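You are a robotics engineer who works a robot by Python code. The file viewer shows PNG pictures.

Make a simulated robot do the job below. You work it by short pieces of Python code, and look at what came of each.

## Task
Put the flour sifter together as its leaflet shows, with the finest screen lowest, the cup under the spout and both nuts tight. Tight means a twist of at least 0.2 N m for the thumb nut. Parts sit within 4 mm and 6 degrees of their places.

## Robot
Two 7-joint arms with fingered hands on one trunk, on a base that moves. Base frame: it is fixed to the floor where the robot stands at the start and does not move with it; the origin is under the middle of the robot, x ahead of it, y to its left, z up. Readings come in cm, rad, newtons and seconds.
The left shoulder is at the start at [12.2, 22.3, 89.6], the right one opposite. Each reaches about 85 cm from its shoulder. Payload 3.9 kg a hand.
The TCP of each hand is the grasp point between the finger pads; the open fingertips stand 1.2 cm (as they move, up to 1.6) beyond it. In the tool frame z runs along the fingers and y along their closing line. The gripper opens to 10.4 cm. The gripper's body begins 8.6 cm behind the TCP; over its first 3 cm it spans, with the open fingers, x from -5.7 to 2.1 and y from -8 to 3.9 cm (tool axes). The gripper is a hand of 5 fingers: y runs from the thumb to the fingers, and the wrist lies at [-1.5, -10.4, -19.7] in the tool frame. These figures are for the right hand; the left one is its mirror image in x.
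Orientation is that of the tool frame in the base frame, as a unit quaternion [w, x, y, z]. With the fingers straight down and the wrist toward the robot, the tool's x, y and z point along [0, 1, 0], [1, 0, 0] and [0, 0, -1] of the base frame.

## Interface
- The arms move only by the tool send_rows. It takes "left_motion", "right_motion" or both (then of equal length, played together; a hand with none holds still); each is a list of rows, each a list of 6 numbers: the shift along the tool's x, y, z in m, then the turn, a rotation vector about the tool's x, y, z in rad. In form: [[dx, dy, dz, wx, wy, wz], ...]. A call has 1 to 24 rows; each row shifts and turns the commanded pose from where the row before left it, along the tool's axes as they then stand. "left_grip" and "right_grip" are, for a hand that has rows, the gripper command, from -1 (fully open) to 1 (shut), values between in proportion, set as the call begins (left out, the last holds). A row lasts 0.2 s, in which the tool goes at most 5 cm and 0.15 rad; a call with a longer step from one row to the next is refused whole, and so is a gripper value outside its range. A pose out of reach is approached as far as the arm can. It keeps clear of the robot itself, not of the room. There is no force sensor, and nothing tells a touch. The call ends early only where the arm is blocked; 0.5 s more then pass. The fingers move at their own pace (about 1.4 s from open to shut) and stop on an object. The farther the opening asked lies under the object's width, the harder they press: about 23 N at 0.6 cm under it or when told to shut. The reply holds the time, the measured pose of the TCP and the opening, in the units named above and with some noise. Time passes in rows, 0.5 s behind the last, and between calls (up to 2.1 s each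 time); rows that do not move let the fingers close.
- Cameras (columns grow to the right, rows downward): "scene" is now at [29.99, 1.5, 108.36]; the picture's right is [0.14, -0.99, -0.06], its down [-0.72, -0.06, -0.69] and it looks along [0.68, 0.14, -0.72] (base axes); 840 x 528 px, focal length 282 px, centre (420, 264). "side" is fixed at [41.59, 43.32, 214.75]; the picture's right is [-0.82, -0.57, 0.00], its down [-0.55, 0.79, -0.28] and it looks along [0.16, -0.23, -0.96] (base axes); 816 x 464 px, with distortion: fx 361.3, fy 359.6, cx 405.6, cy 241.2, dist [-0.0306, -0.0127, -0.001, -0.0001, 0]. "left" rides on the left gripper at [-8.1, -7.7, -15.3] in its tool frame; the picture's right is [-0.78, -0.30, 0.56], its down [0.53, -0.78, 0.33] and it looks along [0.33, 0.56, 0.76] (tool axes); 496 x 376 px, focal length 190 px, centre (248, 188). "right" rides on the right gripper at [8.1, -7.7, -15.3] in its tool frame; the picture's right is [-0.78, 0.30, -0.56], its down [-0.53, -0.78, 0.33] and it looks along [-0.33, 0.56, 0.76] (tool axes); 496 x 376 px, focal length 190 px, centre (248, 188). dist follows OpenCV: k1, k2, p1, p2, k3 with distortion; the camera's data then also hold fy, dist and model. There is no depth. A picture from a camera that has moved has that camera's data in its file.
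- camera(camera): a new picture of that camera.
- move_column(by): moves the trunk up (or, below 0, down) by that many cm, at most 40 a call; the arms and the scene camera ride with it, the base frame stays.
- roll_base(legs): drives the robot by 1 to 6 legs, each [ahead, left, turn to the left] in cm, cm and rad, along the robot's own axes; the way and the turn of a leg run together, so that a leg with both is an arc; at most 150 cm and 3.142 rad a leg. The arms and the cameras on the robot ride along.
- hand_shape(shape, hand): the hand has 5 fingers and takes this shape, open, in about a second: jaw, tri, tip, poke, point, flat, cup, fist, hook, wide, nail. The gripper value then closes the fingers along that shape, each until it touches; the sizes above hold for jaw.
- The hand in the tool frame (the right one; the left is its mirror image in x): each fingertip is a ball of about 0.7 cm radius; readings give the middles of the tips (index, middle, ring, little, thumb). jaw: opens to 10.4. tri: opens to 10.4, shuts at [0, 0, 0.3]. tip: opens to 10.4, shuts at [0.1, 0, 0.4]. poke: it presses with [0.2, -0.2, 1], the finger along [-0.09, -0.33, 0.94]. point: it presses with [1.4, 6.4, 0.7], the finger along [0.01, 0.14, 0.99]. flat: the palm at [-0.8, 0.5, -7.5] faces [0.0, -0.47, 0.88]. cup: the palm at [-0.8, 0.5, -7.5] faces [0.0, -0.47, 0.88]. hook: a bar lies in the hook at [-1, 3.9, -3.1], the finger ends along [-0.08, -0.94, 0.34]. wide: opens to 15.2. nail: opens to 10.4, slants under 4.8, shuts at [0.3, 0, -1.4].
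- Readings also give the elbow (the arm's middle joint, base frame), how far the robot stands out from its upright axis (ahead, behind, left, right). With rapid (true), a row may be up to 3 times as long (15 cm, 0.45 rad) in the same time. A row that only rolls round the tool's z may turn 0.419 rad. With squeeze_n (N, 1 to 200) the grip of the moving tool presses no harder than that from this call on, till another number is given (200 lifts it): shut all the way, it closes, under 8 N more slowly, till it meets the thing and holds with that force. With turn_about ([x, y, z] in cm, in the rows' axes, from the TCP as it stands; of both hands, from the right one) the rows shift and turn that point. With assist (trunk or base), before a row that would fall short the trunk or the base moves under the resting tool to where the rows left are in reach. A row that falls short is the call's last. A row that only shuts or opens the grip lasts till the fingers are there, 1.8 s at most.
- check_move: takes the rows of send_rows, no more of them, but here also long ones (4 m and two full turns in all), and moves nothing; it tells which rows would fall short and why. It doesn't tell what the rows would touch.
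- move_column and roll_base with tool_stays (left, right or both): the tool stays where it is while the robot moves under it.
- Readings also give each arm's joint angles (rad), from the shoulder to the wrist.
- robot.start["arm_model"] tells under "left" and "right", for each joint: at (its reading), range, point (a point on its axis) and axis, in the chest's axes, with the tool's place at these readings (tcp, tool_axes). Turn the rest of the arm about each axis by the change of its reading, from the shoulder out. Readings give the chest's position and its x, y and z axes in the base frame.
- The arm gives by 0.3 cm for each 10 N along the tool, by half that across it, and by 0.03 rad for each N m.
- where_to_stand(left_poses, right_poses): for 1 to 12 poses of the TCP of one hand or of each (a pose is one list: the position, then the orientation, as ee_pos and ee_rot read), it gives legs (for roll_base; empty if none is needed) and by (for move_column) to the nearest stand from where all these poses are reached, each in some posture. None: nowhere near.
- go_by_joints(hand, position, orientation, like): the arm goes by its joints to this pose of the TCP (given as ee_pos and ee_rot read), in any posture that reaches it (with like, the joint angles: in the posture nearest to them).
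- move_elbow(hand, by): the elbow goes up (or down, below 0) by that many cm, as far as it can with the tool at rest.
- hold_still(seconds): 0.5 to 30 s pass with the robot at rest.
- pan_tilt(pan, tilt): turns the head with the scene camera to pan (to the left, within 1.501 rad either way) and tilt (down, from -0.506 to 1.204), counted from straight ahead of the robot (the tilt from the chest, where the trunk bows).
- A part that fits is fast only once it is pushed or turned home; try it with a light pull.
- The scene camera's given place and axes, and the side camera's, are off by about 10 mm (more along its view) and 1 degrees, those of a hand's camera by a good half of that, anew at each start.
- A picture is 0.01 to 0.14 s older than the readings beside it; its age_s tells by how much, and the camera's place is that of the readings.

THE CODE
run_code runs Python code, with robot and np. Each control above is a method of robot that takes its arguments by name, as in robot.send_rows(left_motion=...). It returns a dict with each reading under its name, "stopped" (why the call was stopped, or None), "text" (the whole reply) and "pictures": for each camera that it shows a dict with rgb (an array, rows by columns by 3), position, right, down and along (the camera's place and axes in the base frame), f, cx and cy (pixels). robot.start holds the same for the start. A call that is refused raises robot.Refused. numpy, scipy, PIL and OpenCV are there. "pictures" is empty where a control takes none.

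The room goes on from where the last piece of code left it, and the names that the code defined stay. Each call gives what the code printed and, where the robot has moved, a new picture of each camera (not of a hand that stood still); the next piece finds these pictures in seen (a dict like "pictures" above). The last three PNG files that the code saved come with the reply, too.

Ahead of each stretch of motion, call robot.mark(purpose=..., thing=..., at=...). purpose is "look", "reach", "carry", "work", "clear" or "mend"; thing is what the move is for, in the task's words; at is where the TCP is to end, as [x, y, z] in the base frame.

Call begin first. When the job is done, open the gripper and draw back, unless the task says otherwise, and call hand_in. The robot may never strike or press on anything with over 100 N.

Request:
begin()

```text
The code runs in /workdir/runs/start0.
time: 0.0
left_ee_pos: [58.5, 14.74, 114.58]
left_ee_rot: [-0.001, 0.707, 0.707, 0.0]
left_width: 10.37
left_shape: jaw
left_fingertips: [[-0.68, 5.76, 0.23], [1.08, 5.92, 0.44], [2.79, 5.99, 0.07], [4.3, 5.64, -1.87], [-0.07, -5.88, 0.17]]
left_joint angles: [2.655, 0.305, -1.056, 0.972, 1.279, -2.012, 0.609]
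left_elbow: [36.5, 30.45, 110.18]
right_ee_pos: [37.7, -33.39, 108.7]
right_ee_rot: [-0.002, 0.707, 0.707, 0.001]
right_width: 10.36
right_shape: jaw
right_fingertips: [[0.66, 5.83, 0.27], [-1.12, 5.83, 0.42], [-2.87, 5.83, -0.01], [-4.26, 5.78, -1.91], [-0.01, -5.88, 0.1]]
right_joint angles: [0.738, 2.217, 0.597, 1.751, 2.206, -1.632, 0.497]
right_elbow: [6.86, -47.65, 109.6]
trunk travel left (down, up): [-5.0, 34.1]
robot x, y, heading: [0.5, 0.2, 0.001]
stands out: [66.2, 45.7, 38.3, 55.8]
chest position: [8.69, -0.14, 91.12]
chest axes: [[0.9163, 0.0004, -0.4005], [0.0, 1.0, 0.001], [0.4005, -0.0009, 0.9163]]
head pan, tilt: [0.15, 0.393]
at 0 s; pictures: scene, right, left, side
```

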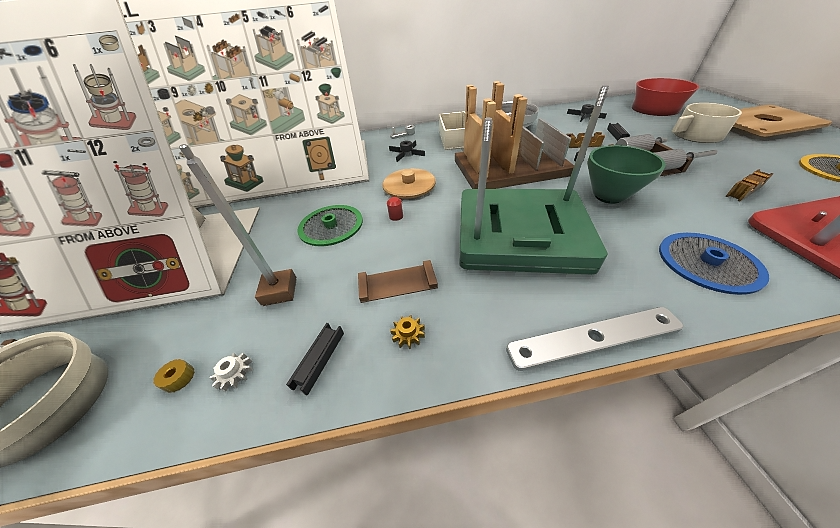

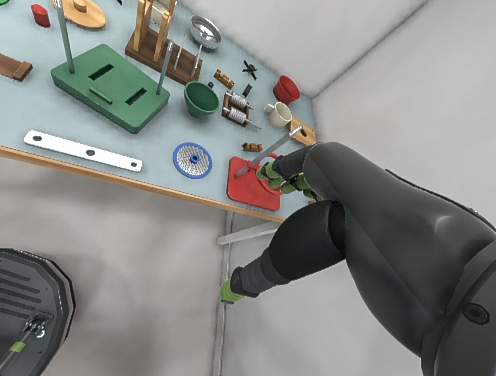

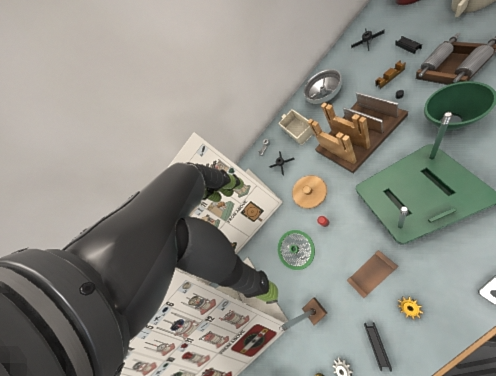

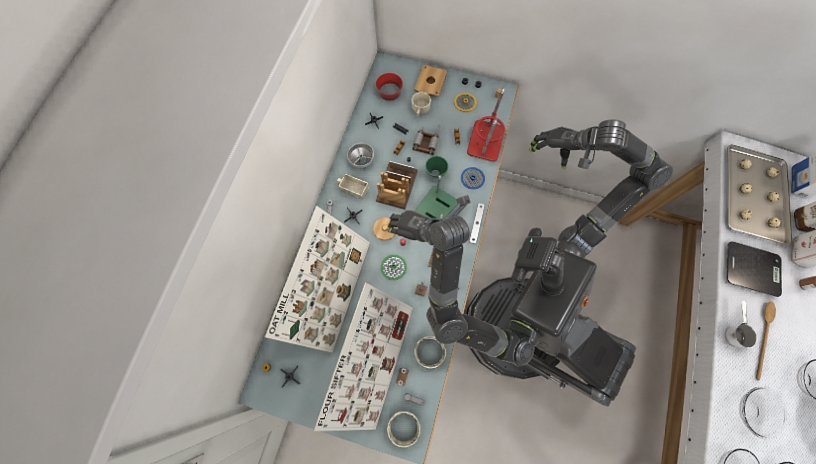

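```python
import numpy as np, cv2, json
from PIL import Image
print(robot.start.keys())
print({k:v for k,v in robot.start.items() if k not in ('pictures','text')})
def save(p,name,scale=2,box=None):
    im=Image.fromarray(p['rgb'] if isinstance(p,dict) else p)
    if box: im=im.crop(box)
    im=im.resize((int(im.width*scale),int(im.height*scale)),Image.LANCZOS)
    im.save(name)
P0=robot.start['pictures']
for k,p in P0.items(): print(k,{a:b for a,b in p.items() if a!='rgb'})
robot.mark(purpose="look",thing="flour sifter leaflet",at=[58.5,14.7,114.6])
r=robot.pan_tilt(pan=0.95,tilt=0.25)
print(r['text'])
L1=r['pictures']['scene']
save(L1,'l1.png',2)
```

```text
dict_keys(['stopped', 'text', 'time', 'left_ee_pos', 'left_ee_rot', 'left_width', 'left_shape', 'left_fingertips', 'left_joint angles', 'left_elbow', 'right_ee_pos', 'right_ee_rot', 'right_width', 'right_shape', 'right_fingertips', 'right_joint angles', 'right_elbow', 'trunk travel left (down, up)', 'robot x, y, heading', 'stands out', 'chest position', 'chest axes', 'head pan, tilt', 'pictures', 'arm_model'])
{'stopped': None, 'time': 0.0, 'left_ee_pos': [58.5, 14.74, 114.58], 'left_ee_rot': [-0.001, 0.707, 0.707, 0.0], 'left_width': 10.37, 'left_shape': 'jaw', 'left_fingertips': [[-0.68, 5.76, 0.23], [1.08, 5.92, 0.44], [2.79, 5.99, 0.07], [4.3, 5.64, -1.87], [-0.07, -5.88, 0.17]], 'left_joint angles': [2.655, 0.305, -1.056, 0.972, 1.279, -2.012, 0.609], 'left_elbow': [36.5, 30.45, 110.18], 'right_ee_pos': [37.7, -33.39, 108.7], 'right_ee_rot': [-0.002, 0.707, 0.707, 0.001], 'right_width': 10.36, 'right_shape': 'jaw', 'right_fingertips': [[0.66, 5.83, 0.27], [-1.12, 5.83, 0.42], [-2.87, 5.83, -0.01], [-4.26, 5.78, -1.91], [-0.01, -5.88, 0.1]], 'right_joint angles': [0.738, 2.217, 0.597, 1.751, 2.206, -1.632, 0.497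], 'right_elbow': [6.86, -47.65, 109.6], 'trunk travel left (down, up)': [-5.0, 34.1], 'robot x, y, heading': [0.5, 0.2, 0.001], 'stands out': [66.2, 45.7, 38.3, 55.8], 'chest position': [8.69, -0.14, 91.12], 'chest axes': [[0.9163, 0.0004, -0.4005], [0.0, 1.0, 0.001], [0.4005, -0.0009, 0.9163]], 'head pan, tilt': [0.15, 0.393], 'arm_model': {'left': {'at': [2.65517, 0.30456, -1.05575, 0.97162, 1.27898, -2.01271, 0.60825], 'range': [[-1.15192, 2.96706], [-0.40143, 2.56563], [-2.56563, 2.56563], [0.03491, 2.51327], [-2.86234, 2.86234], [-2.00713, 2.00713], [-3.00197, 3.00197]], 'point': [[3.77, 15.45, -0.02], [3.77, 22.4, -0.02], [8.13, 25.35, 8.27], [17.69, 30.58, 28.55], [18.68, 27.02, 37.71], [18.49, 16.42, 55.33], [23.28, 16.42, 52.64]], 'axis': [[-0.0004, -1.0, 0.0009], [-0.8851, 0.0008, 0.4654], [-0.4441, -0.3005, -0.8441], [0.8388, -0.4705, -0.2738], [0.0096, 0.5156, -0.8568], [-0.28, -0.8211, -0.4973], [-0.8718, 0.0006, 0.4898]], 'slides': [False, False, False, False, False, False, False], 'tcp': [35.97, 14.91, 41.46], 'tool_axes': [[0.0001, 1.0, -0.0011], [0.9159, 0.0003, 0.4015], [0.4015, -0.001, -0.9159]]}, 'right': {'at': [0.73862, 2.21744, 0.5962, 1.75057, 2.20679, -1.63276, 0.49655], 'range': [[-1.15192, 2.96706], [-0.40143, 2.56563], [-2.56563, 2.56563], [0.03491, 2.51327], [-2.86234, 2.86234], [-2.00713, 2.00713], [-3.00197, 3.00197]], 'point': [[3.76, -15.26, 0.01], [3.75, -22.21, 0.02], [-0.25, -30.05, 4.39], [-8.97, -47.66, 16.38], [-6.02, -44.51, 25.27], [1.71, -34.72, 41.62], [6.5, -34.72, 38.92]], 'axis': [[-0.0004, -1.0, 0.0009], [-0.7377, -0.0003, -0.6751], [-0.4071, -0.7976, 0.4452], [-0.8599, 0.499, 0.1077], [0.3758, 0.4761, 0.7951], [0.2329, -0.8789, 0.4162], [0.872, -0.0008, -0.4895]], 'slides': [False, False, False, False, False, False, False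], 'tcp': [19.2, -33.24, 27.75], 'tool_axes': [[0.0004, 1.0, -0.0009], [0.9157, 0.0, 0.4018], [0.4018, -0.001, -0.9157]]}}}
scene {'position': array([ 29.99,   1.5 , 108.36]), 'right': array([ 0.1376, -0.9886, -0.0611]), 'down': array([-0.7168, -0.0568, -0.6949]), 'along': array([ 0.6835,  0.1395, -0.7165]), 'f': 281.5, 'cx': 420.0, 'cy': 264.0, 'age_s': 0.029}
right {'position': array([ 30.11, -25.32, 123.89]), 'right': array([ 0.2971, -0.7757,  0.5567]), 'down': array([-0.7766, -0.5355, -0.3318]), 'along': array([ 0.5556, -0.3337, -0.7616]), 'f': 190.3, 'cx': 248.0, 'cy': 188.0, 'age_s': 0.016}
left {'position': array([ 50.97,   6.58, 129.73]), 'right': array([-0.2966, -0.7757, -0.5571]), 'down': array([-0.7772,  0.5351, -0.3313]), 'along': array([ 0.5551,  0.3347, -0.7615]), 'f': 190.3, 'cx': 248.0, 'cy': 188.0, 'age_s': 0.019}
side {'position': array([ 41.59,  43.32, 214.75]), 'right': array([-0.819 , -0.5738,  0.    ]), 'down': array([-0.5506,  0.7858, -0.2817]), 'along': array([ 0.1616, -0.2307, -0.9595]), 'f': 361.3, 'cx': 405.6, 'cy': 241.2, 'fy': 359.6, 'dist': array([-0.0306, -0.0127, -0.001 , -0.0001,  0.    ]), 'model': 'radial', 'age_s': 0.064}
time: 1.5
left_ee_pos: [58.49, 14.75, 114.56]
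left_ee_rot: [-0.001, 0.707, 0.707, 0.0]
left_width: 10.37
left_shape: jaw
left_fingertips: [[-0.68, 5.76, 0.23], [1.08, 5.92, 0.44], [2.79, 5.99, 0.07], [4.3, 5.64, -1.87], [-0.07, -5.88, 0.17]]
left_joint angles: [2.655, 0.304, -1.056, 0.97, 1.279, -2.014, 0.607]
left_elbow: [36.5, 30.45, 110.18]
right_ee_pos: [37.7, -33.41, 108.67]
right_ee_rot: [-0.002, 0.707, 0.707, 0.001]
right_width: 10.36
right_shape: jaw
right_fingertips: [[0.66, 5.83, 0.27], [-1.12, 5.83, 0.42], [-2.87, 5.83, -0.01], [-4.26, 5.78, -1.91], [-0.01, -5.88, 0.1]]
right_joint angles: [0.738, 2.217, 0.595, 1.751, 2.206, -1.634, 0.496]
right_elbow: [6.86, -47.65, 109.6]
trunk travel left (down, up): [-5.0, 34.1]
robot x, y, heading: [0.5, 0.2, 0.001]
stands out: [66.2, 45.7, 38.3, 55.9]
chest position: [8.69, -0.14, 91.12]
chest axes: [[0.9163, 0.0004, -0.4005], [0.0, 1.0, 0.001], [0.4005, -0.0009, 0.9163]]
head pan, tilt: [0.948, 0.25]
Traceback (most recent call last):
  File "code1", line 16, in <module>
    L1=r['pictures']['scene']
       ~~~~~~~~~~~~~^^^^^^^^^
KeyError: 'scene'
at 2 s; pictures: scene, side
```

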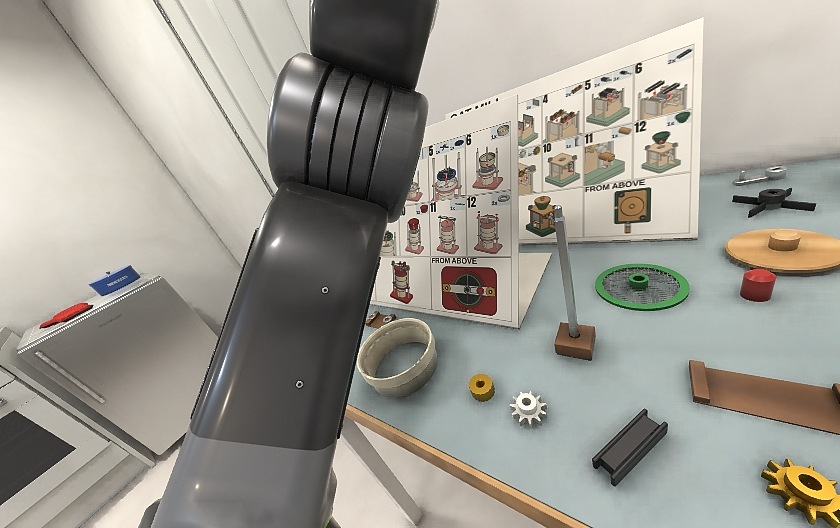

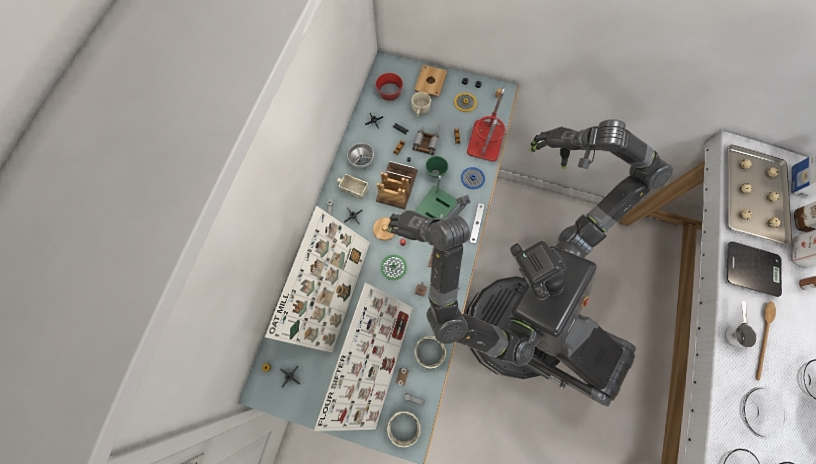

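```python
def cam(name):
    r=robot.camera(camera=name)
    return r['pictures'][name]
def avgcam(name,n=4):
    ps=[cam(name) for i in range(n)]
    p=dict(ps[-1]); p['rgb']=np.mean([q['rgb'].astype(float) for q in ps],axis=0).round().astype(np.uint8)
    return p
S0=avgcam('side',5)
save(S0,'a.png',4,(230,30,530,250))
save(S0,'b.png',4,(230,240,530,464))
save(P0['scene'],'c.png',3,(0,0,420,340))
```

```text
at 2 s; pictures: a.png, b.png, c.png
```

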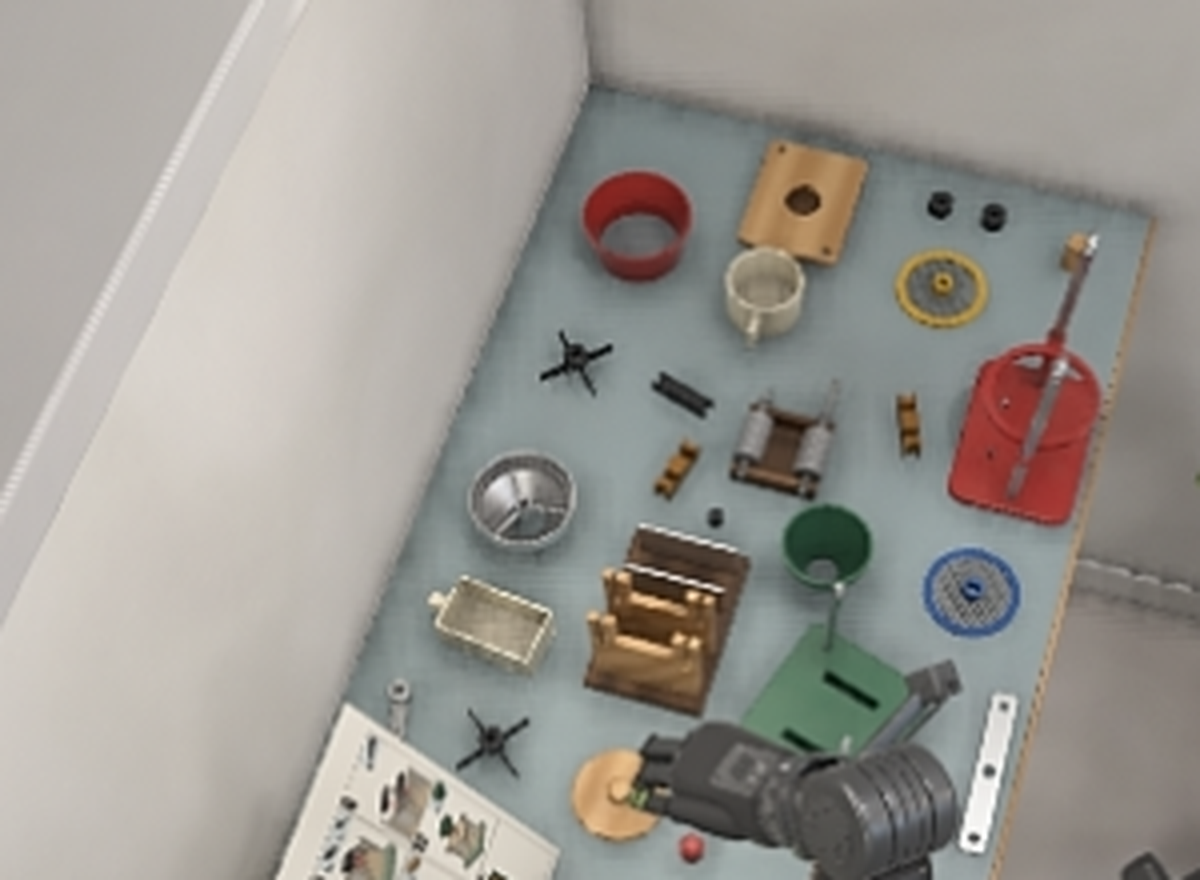

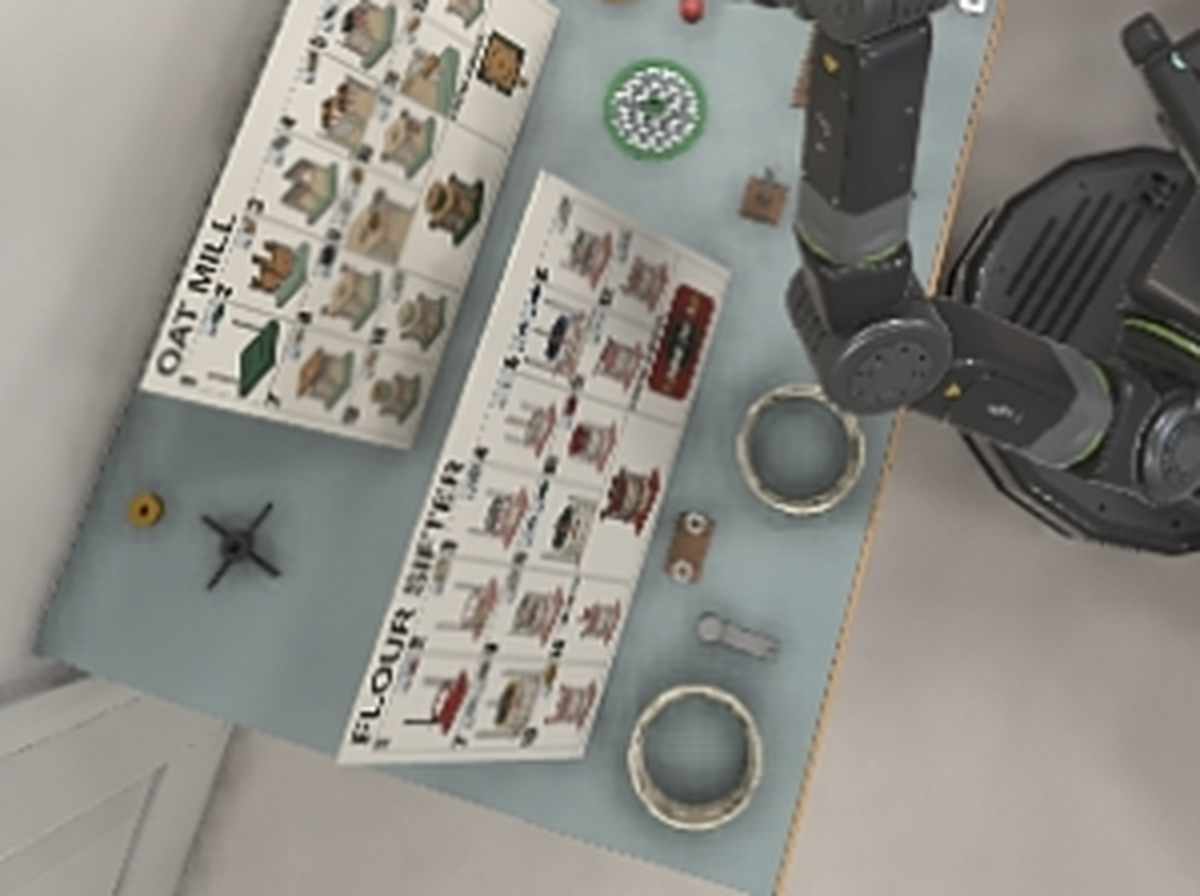

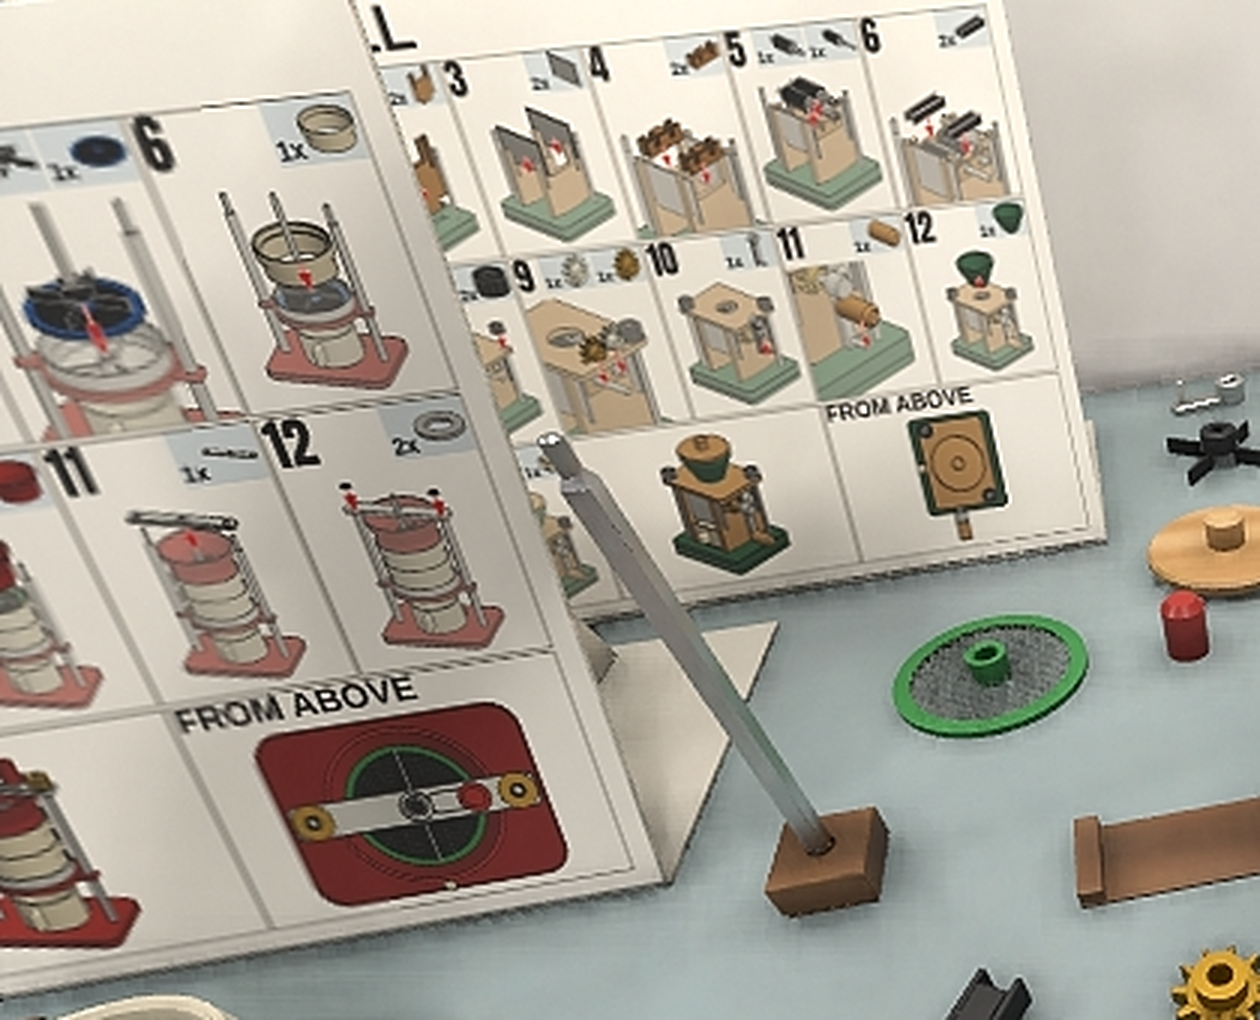

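```python
from scipy.spatial.transform import Rotation as Rot
def camR(p): return np.array([p['right'],p['down'],p['along']],float).T
def ray(p,u,v):
    if 'dist' in p:
        K=np.array([[p['f'],0,p['cx']],[0,p['fy'],p['cy']],[0,0,1]])
        x,y=cv2.undistortPoints(np.array([[[u,v]]],float),K,np.array(p['dist']))[0,0]
    else: x,y=(u-p['cx'])/p['f'],(v-p['cy'])/p['f']
    d=camR(p)@np.array([x,y,1.]); return np.array(p['position'],float),d/np.linalg.norm(d)
def onz(p,u,v,z):
    o,d=ray(p,u,v); return o+d*(z-o[2])/d[2]
def proj(p,X):
    X=np.atleast_2d(np.array(X,float)); c=(X-p['position'])@camR(p)
    x,y=c[:,0]/c[:,2],c[:,1]/c[:,2]
    if 'dist' in p:
        k1,k2,p1,p2,k3=p['dist']; r2=x*x+y*y; s=1+k1*r2+k2*r2**2+k3*r2**3
        x,y=x*s+2*p1*x*y+p2*(r2+2*x*x), y*s+p1*(r2+2*y*y)+2*p2*x*y
        out=np.c_[p['f']*x+p['cx'],p['fy']*y+p['cy']]
    else: out=np.c_[p['f']*x+p['cx'],p['f']*y+p['cy']]
    return out[0] if len(out)==1 else out
def tri(*obs):
    A=np.zeros((3,3));b=np.zeros(3);rs=[]
    for p,u,v in obs:
        o,d=ray(p,u,v);M=np.eye(3)-np.outer(d,d);A+=M;b+=M@o;rs.append((o,M))
    X=np.linalg.solve(A,b); return X.round(2),[round(float(np.linalg.norm(M@(X-o))),2) for o,M in rs]
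np.set_printoptions(precision=3,suppress=True,linewidth=160)
sc,sd,lf,rt=P0['scene'],P0['side'],P0['left'],P0['right']
print('bridge mid',tri((sc,596,335),(sd,477.2,222.8),(rt,90.5,152.5)))
print('bridge L',tri((sc,525,352),(sd,473.5,239.3),(rt,37,139)))
print('bridge R',tri((sc,663,318),(sd,480.8,206.3),(rt,134.5,165)))
print('blue hub',tri((sc,716,253),(sd,473,177.3),(rt,194,158)))
print('green hub',tri((sc,329,218),(sd,393,266),(lf,296,249)))
print('red knob',tri((sc,394,200),(sd,403,242),(lf,323,221)))
print('yellow gear',tri((sc,408,324),(lf,411,308)))
print('sweeper',tri((sc,406,143),(sd,353.3,215),(lf,281,162)))
for n,(u,v) in dict(corner_fr=(518.5,84),corner_br=(378,51),corner_bl=(238.5,403),front=(424,462),ring1=(430,352.5),ring2=(404,429),sw3=(289,376.5),nut2=(266,367.5),wash=(402,377),crank=(414,399),lfB1=(412.5,307.5),lfB2=(376,429.5),base=(485,141),cup=(421,103),hopper=(389.5,87),funnel=(360.5,155),sw1=(374,119.5),yel=(465.5,102)).items():
    print(n,onz(sd,u,v,78))
```

```text
bridge mid (array([ 45.61, -10.96,  83.53]), [0.62, 0.83, 0.34])
bridge L (array([43.28, -4.41, 83.21]), [0.57, 0.68, 0.22])
bridge R (array([ 47.98, -17.62,  83.65]), [0.57, 0.85, 0.35])
blue hub (array([ 56.91, -26.21,  84.44]), [0.53, 0.94, 0.47])
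green hub (array([62.06, 21.62, 83.04]), [0.47, 0.64, 0.71])
red knob (array([64.23, 12.12, 85.12]), [0.69, 0.84, 0.37])
yellow gear (array([45.01,  6.6 , 83.61]), [0.24, 0.24])
sweeper (array([85.99, 14.09, 84.13]), [0.72, 0.75, 0.72])
corner_fr [ 65.5   -80.809  78.   ]
corner_br [129.186 -59.018  78.   ]
corner_bl [78.595 93.43  78.   ]
front [14.571 71.008 78.   ]
ring1 [33.092 40.006 78.   ]
ring2 [26.1   66.375 78.   ]
sw3 [69.685 75.985 78.   ]
nut2 [78.47  78.465 78.   ]
wash [36.544 52.748 78.   ]
crank [28.835 56.362 78.   ]
lfB1 [47.573 30.266 78.   ]
lfB2 [33.914 72.064 78.   ]
base [ 62.529 -46.252  78.   ]
cup [ 96.065 -46.429  78.   ]
hopper [112.654 -45.379  78.   ]
funnel [102.338  -9.977  78.   ]
sw1 [108.128 -27.449  78.   ]
yel [ 80.082 -58.355  78.   ]
at 2 s; pictures: none, as the robot has not moved
```

```python
L1=seen['scene']
print({a:b for a,b in L1.items() if a!='rgb'})
print('TR',tri((L1,517.5,95),(sd,365.5,283)))
print('BR',tri((L1,519,327),(sd,412.5,307.5),(sc,220,294)))
print('oat TR',tri((L1,703,17),(sd,316.5,205.5)))
print('shaft top',tri((L1,558,207),(sc,183,147)))
print('shaft bot',tri((L1,574,333),(sc,274,282)))
for n,(u,v) in dict(corner_fr=(518.5,84),corner_br=(378,51),corner_bl=(238.5,403),front=(424,462),ring1=(430,352.5),ring2=(404,429),sw3=(289,376.5),nut2=(266,367.5),wash=(402,377),crank=(414,399),lfB1=(412.5,307.5),lfB2=(376,429.5),base=(485,141),cup=(421,103),hopper=(389.5,87),funnel=(360.5,155),sw1=(374,119.5),yel=(465.5,102)).items():
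    print(n,onz(sd,u,v,82.7))
print('TL',onz(sd,315,431,108))
for n,(u,v) in dict(t1=(706,137),t2=(688,400),t3=(679,462)).items(): print(n,onz(sd,u,v,80),onz(sd,u,v,90))
save(L1,'a.png',4,(360,80,560,340))
```

```text
{'position': array([ 26.72,   8.67, 111.48]), 'right': array([ 0.744, -0.583, -0.326]), 'down': array([-0.52 , -0.199, -0.831]), 'along': array([ 0.419,  0.788, -0.452]), 'f': 281.5, 'cx': 420.0, 'cy': 264.0, 'age_s': 0.033}
TR (array([ 62.1 ,  34.72, 108.99]), [0.68, 0.68])
BR (array([47.83, 30.17, 82.46]), [1.0, 0.69, 0.33])
oat TR (array([ 89.18,  23.79, 109.37]), [0.64, 0.64])
shaft top (array([ 47.3 ,  21.29, 101.03]), [0.18, 0.18])
shaft bot (array([47.28, 21.11, 86.54]), [0.28, 0.28])
corner_fr [ 64.678 -76.543  82.7  ]
corner_br [126.175 -55.501  82.7  ]
corner_bl [77.323 91.708 82.7  ]
front [15.5   70.057 82.7  ]
ring1 [33.384 40.12  82.7  ]
ring2 [26.632 65.582 82.7  ]
sw3 [68.719 74.863 82.7  ]
nut2 [77.203 77.257 82.7  ]
wash [36.717 52.424 82.7  ]
crank [29.273 55.914 82.7  ]
lfB1 [47.367 30.714 82.7  ]
lfB2 [34.178 71.076 82.7  ]
base [ 61.809 -43.173  82.7  ]
cup [ 94.193 -43.344  82.7  ]
hopper [110.212 -42.331  82.7  ]
funnel [100.25   -8.145  82.7  ]
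sw1 [105.841 -25.017  82.7  ]
yel [ 78.759 -54.861  82.7  ]
TL [ 48.8  75.6 108. ]
t1 [ -16.688 -104.39    80.   ] [-12.363 -93.428  90.   ]
t2 [-52.024   1.81   80.   ] [-45.077   4.89   90.   ]
t3 [-58.128  22.164  80.   ] [-50.728  23.734  90.   ]
at 2 s; pictures: a.png
```

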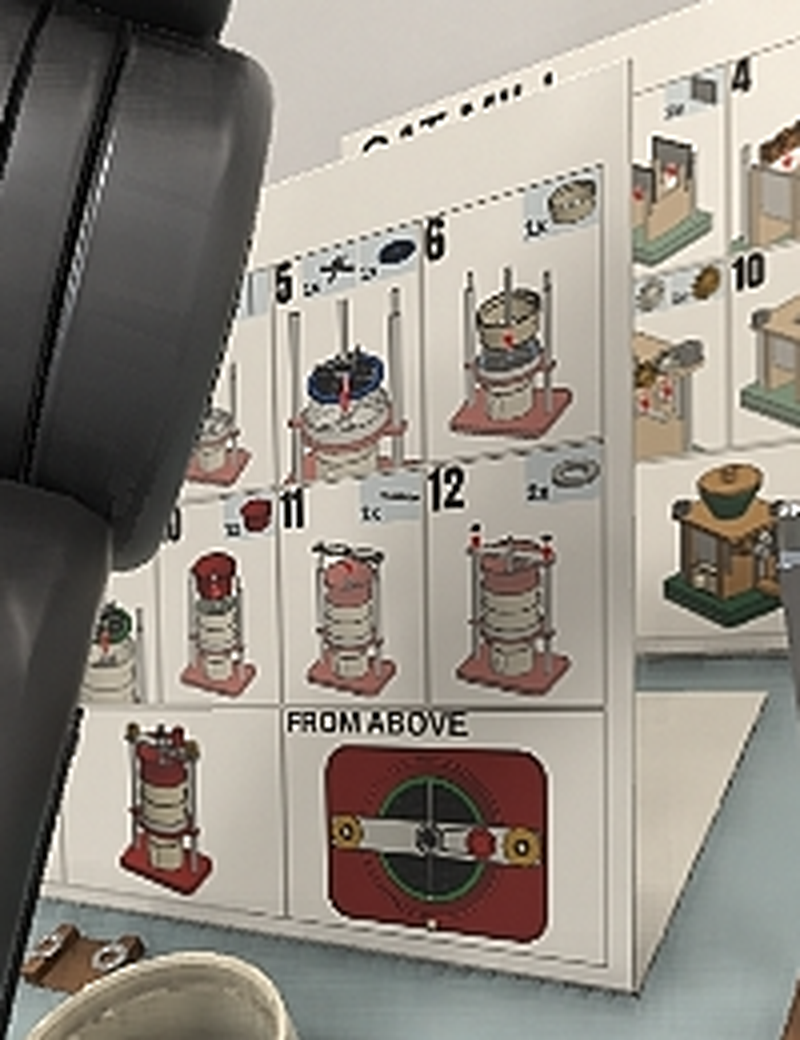

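```python
TH=0.321
EX=np.array([np.cos(TH),np.sin(TH),0]);EY=np.array([-np.sin(TH),np.cos(TH),0]);EZ=np.array([0,0,1.])
RT=np.c_[EX,EY,EZ]
def W(a,b=None,z=None):
    v=np.array(a,float) if b is None else np.array([a,b,z],float)
    return v@RT.T
def T(X): return np.array(X,float)@RT
ST={'r':r}
def upd(r):
    ST['r']=r
    if r.get('stopped'): print('STOPPED:',r['stopped'])
    return r
def leg_to(a,b,h=TH):
    x,y,th=ST['r']['robot x, y, heading']
    d=W(a,b,0)[:2]-[x,y]; c,s=np.cos(th),np.sin(th); d=np.array([c*d[0]+s*d[1],-s*d[0]+c*d[1]])
    ph=h-th
    if abs(ph)>1e-4:
        V=np.array([[np.sin(ph),-(1-np.cos(ph))],[1-np.cos(ph),np.sin(ph)]])/ph; d=np.linalg.solve(V,d)
    return [float(d[0]),float(d[1]),float(ph)]
def brief(r=None):
    r=r or ST['r']
    x,y,h=r['robot x, y, heading']
    print('t',r['time'],'robot a,b',T([x,y,0])[:2],'h',h,'trunk',r['trunk travel left (down, up)'],'out',r['stands out'],'head',r['head pan, tilt'])
    for s in ('left','right'):
        print(' ',s,'T',T(r[s+'_ee_pos']),'w',r[s+'_width'],r[s+'_shape'],'q',r[s+'_joint angles'],'elbowT',T(r[s+'_elbow']))
robot.mark(purpose="look",thing="flour sifter leaflet",at=W(64,44,114.6).tolist())
lg=leg_to(7,30);print(lg)
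r=upd(robot.roll_base(legs=[lg]));brief()
r=upd(robot.pan_tilt(pan=0.1,tilt=0.2));brief()
L2=avgcam('scene',4)
print({a:b for a,b in L2.items() if a!='rgb'})
```

```text
[1.6123204123013781, 30.74579939696772, 0.32]
t 4.0 robot a,b [ 6.381 30.094] h 0.321 trunk [-5.0, 34.1] out [66.2, 45.7, 38.4, 55.8] head [0.948, 0.25]
  left T [ 65.033  44.852 114.42 ] w 10.37 jaw q [2.655, 0.304, -1.056, 0.97, 1.279, -2.014, 0.607] elbowT [ 42.765  60.539 110.22 ]
  right T [ 44.249  -3.363 108.72 ] w 10.36 jaw q [0.738, 2.217, 0.595, 1.751, 2.208, -1.634, 0.497] elbowT [ 13.839 -17.869 109.61 ]
t 5.6 robot a,b [ 6.372 30.097] h 0.321 trunk [-5.0, 34.1] out [66.2, 45.7, 38.3, 55.9] head [0.101, 0.199]
  left T [ 65.131  44.83  114.47 ] w 10.37 jaw q [2.655, 0.304, -1.056, 0.97, 1.279, -2.014, 0.607] elbowT [ 42.765  60.539 110.22 ]
  right T [ 44.309  -3.373 108.75 ] w 10.36 jaw q [0.738, 2.217, 0.595, 1.751, 2.208, -1.634, 0.497] elbowT [ 13.839 -17.869 109.61 ]
{'position': array([ 25.79,  41.26, 110.19]), 'right': array([ 0.402, -0.915, -0.042]), 'down': array([-0.538, -0.199, -0.819]), 'along': array([ 0.741,  0.351, -0.572]), 'f': 281.5, 'cx': 420.0, 'cy': 264.0, 'age_s': 0.035}
at 6 s; pictures: scene, right, left, side
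```

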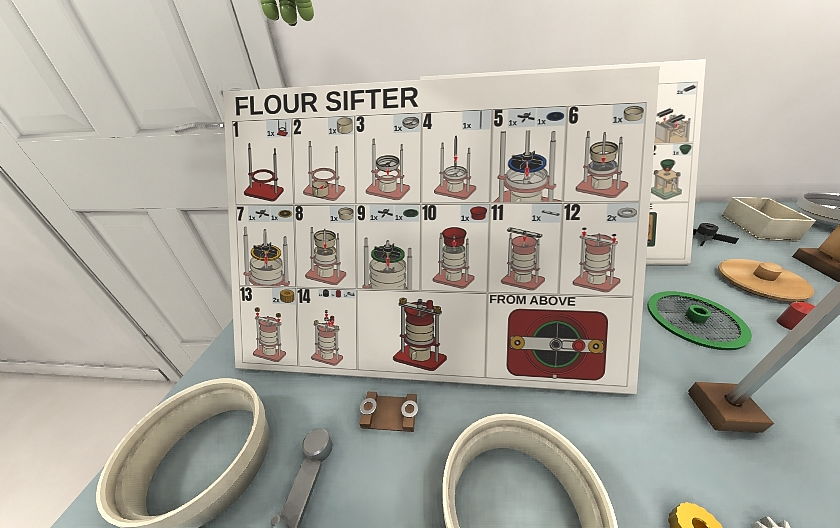

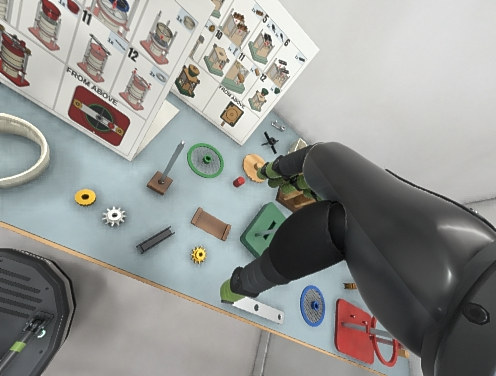

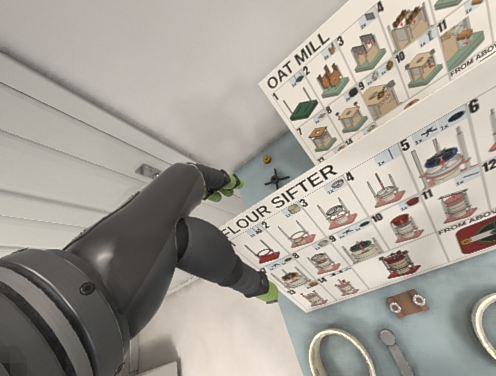

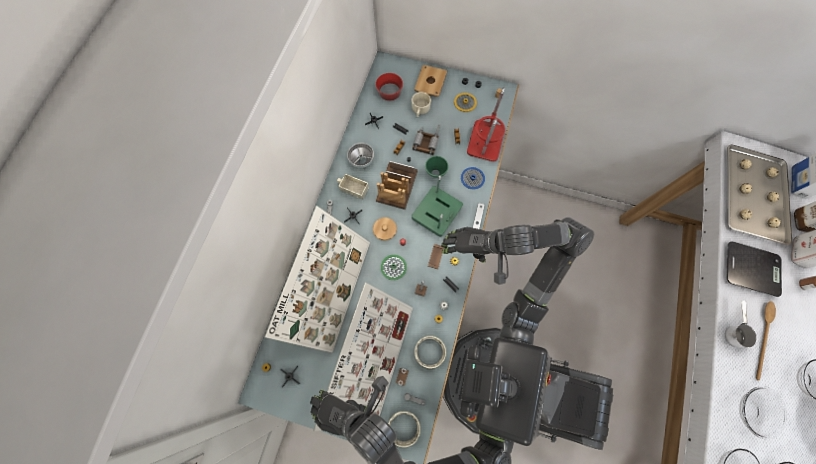

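```python
S1=avgcam('side',5); R1=avgcam('right',3); Lf1=avgcam('left',3)
L2=avgcam('scene',8)
save(L2,'a.png',7,(228,105,428,295))
save(L2,'b.png',6,(415,95,655,295))
save(L2,'c.png',7,(232,280,462,380))
```

```text
at 6 s; pictures: a.png, b.png, c.png
```

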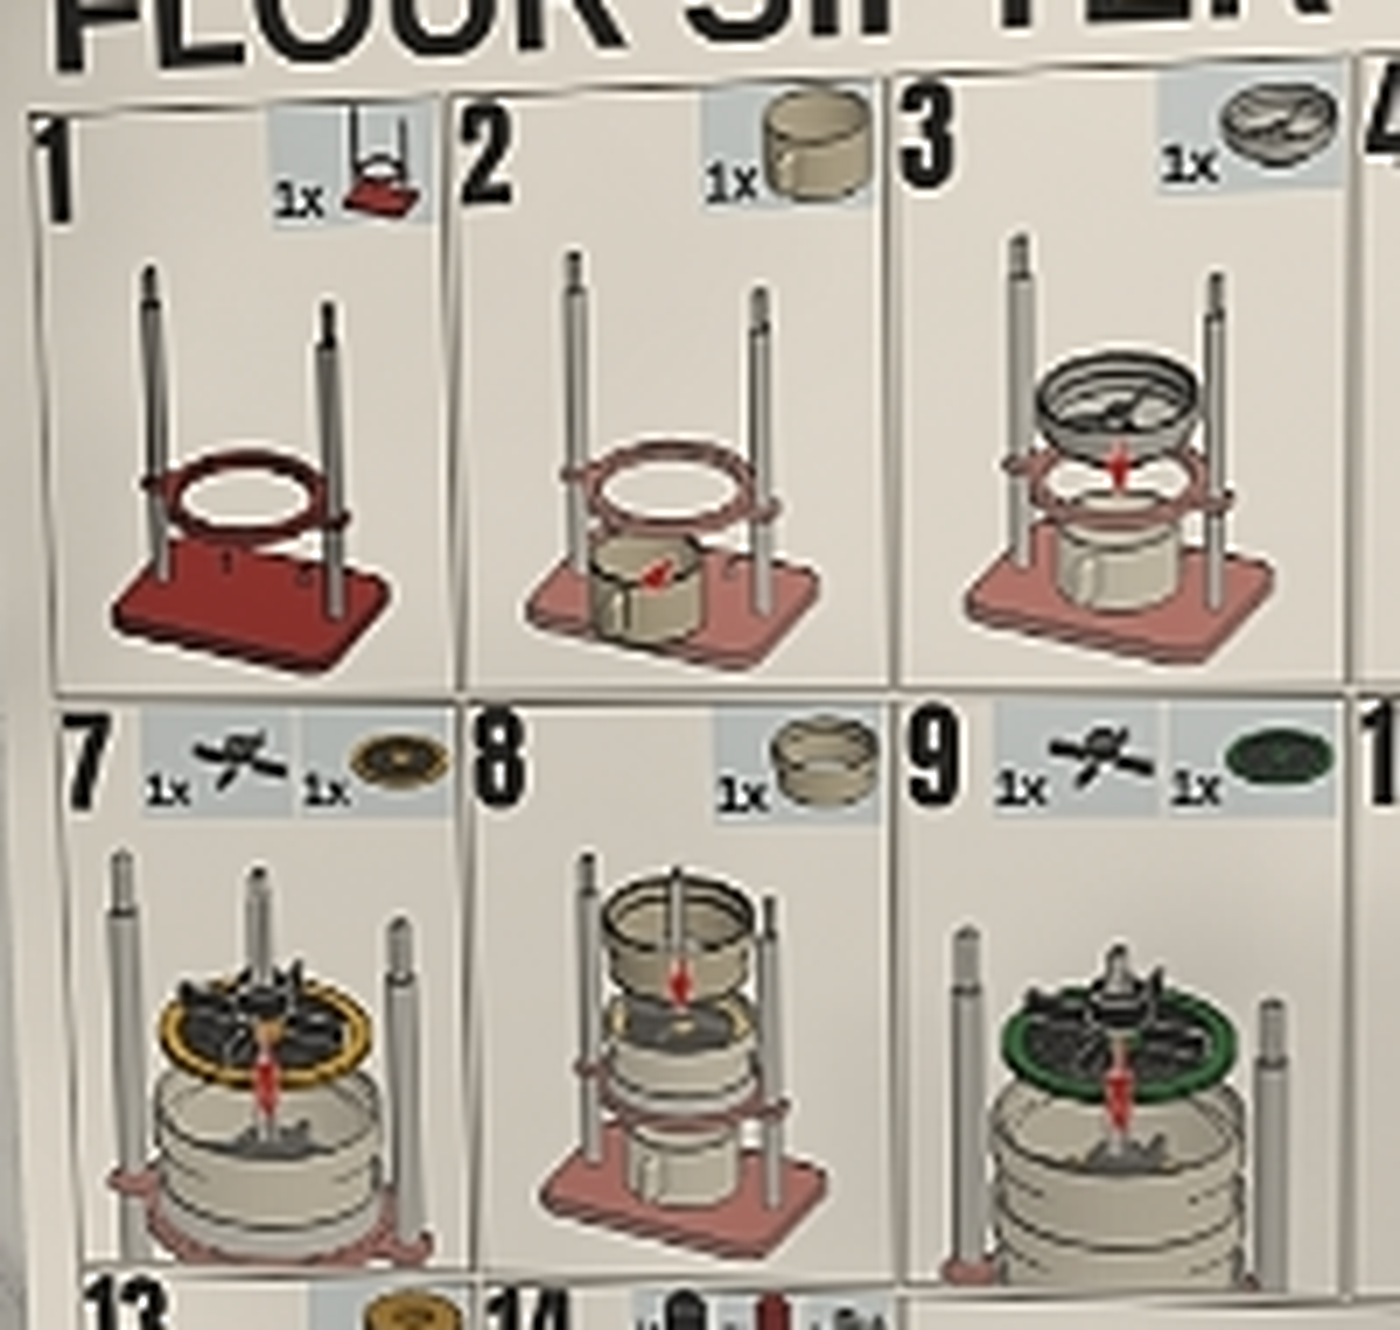

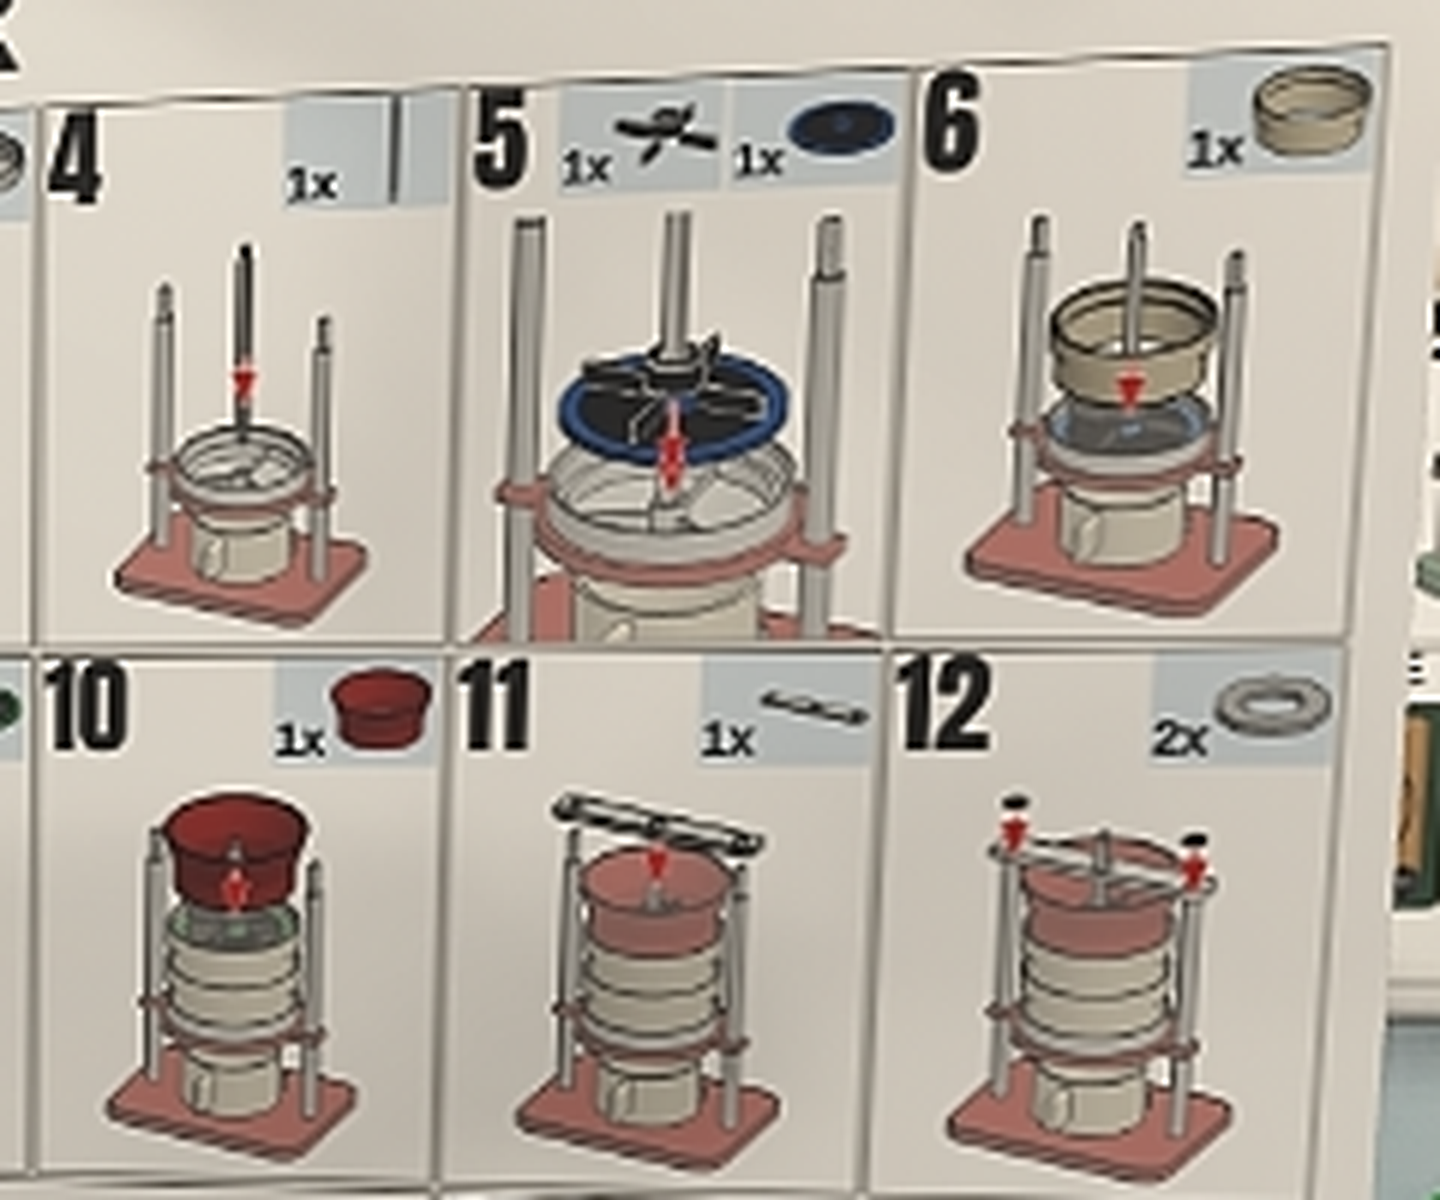

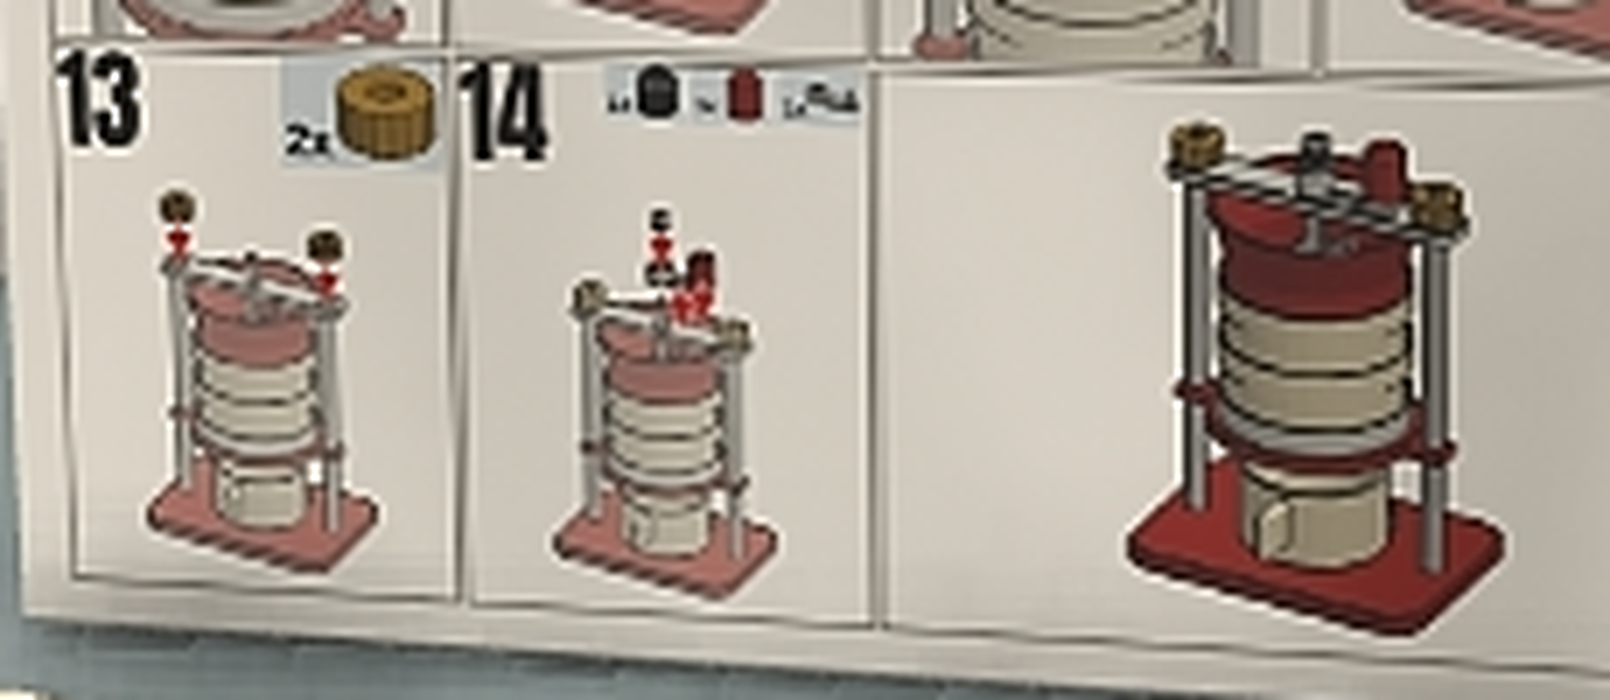

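```python
save(L2,'a.png',7,(485,280,645,392))
robot.mark(purpose="look",thing="rings, washers and crank",at=W(65,44.8,114.5).tolist())
r=upd(robot.pan_tilt(pan=0.0,tilt=0.75))
L3=avgcam('scene',6)
save(L3,'b.png',2)
save(Lf1,'c.png',4,(230,130,496,376))
```

```text
at 7 s; pictures: scene, side, a.png, b.png, c.png
```

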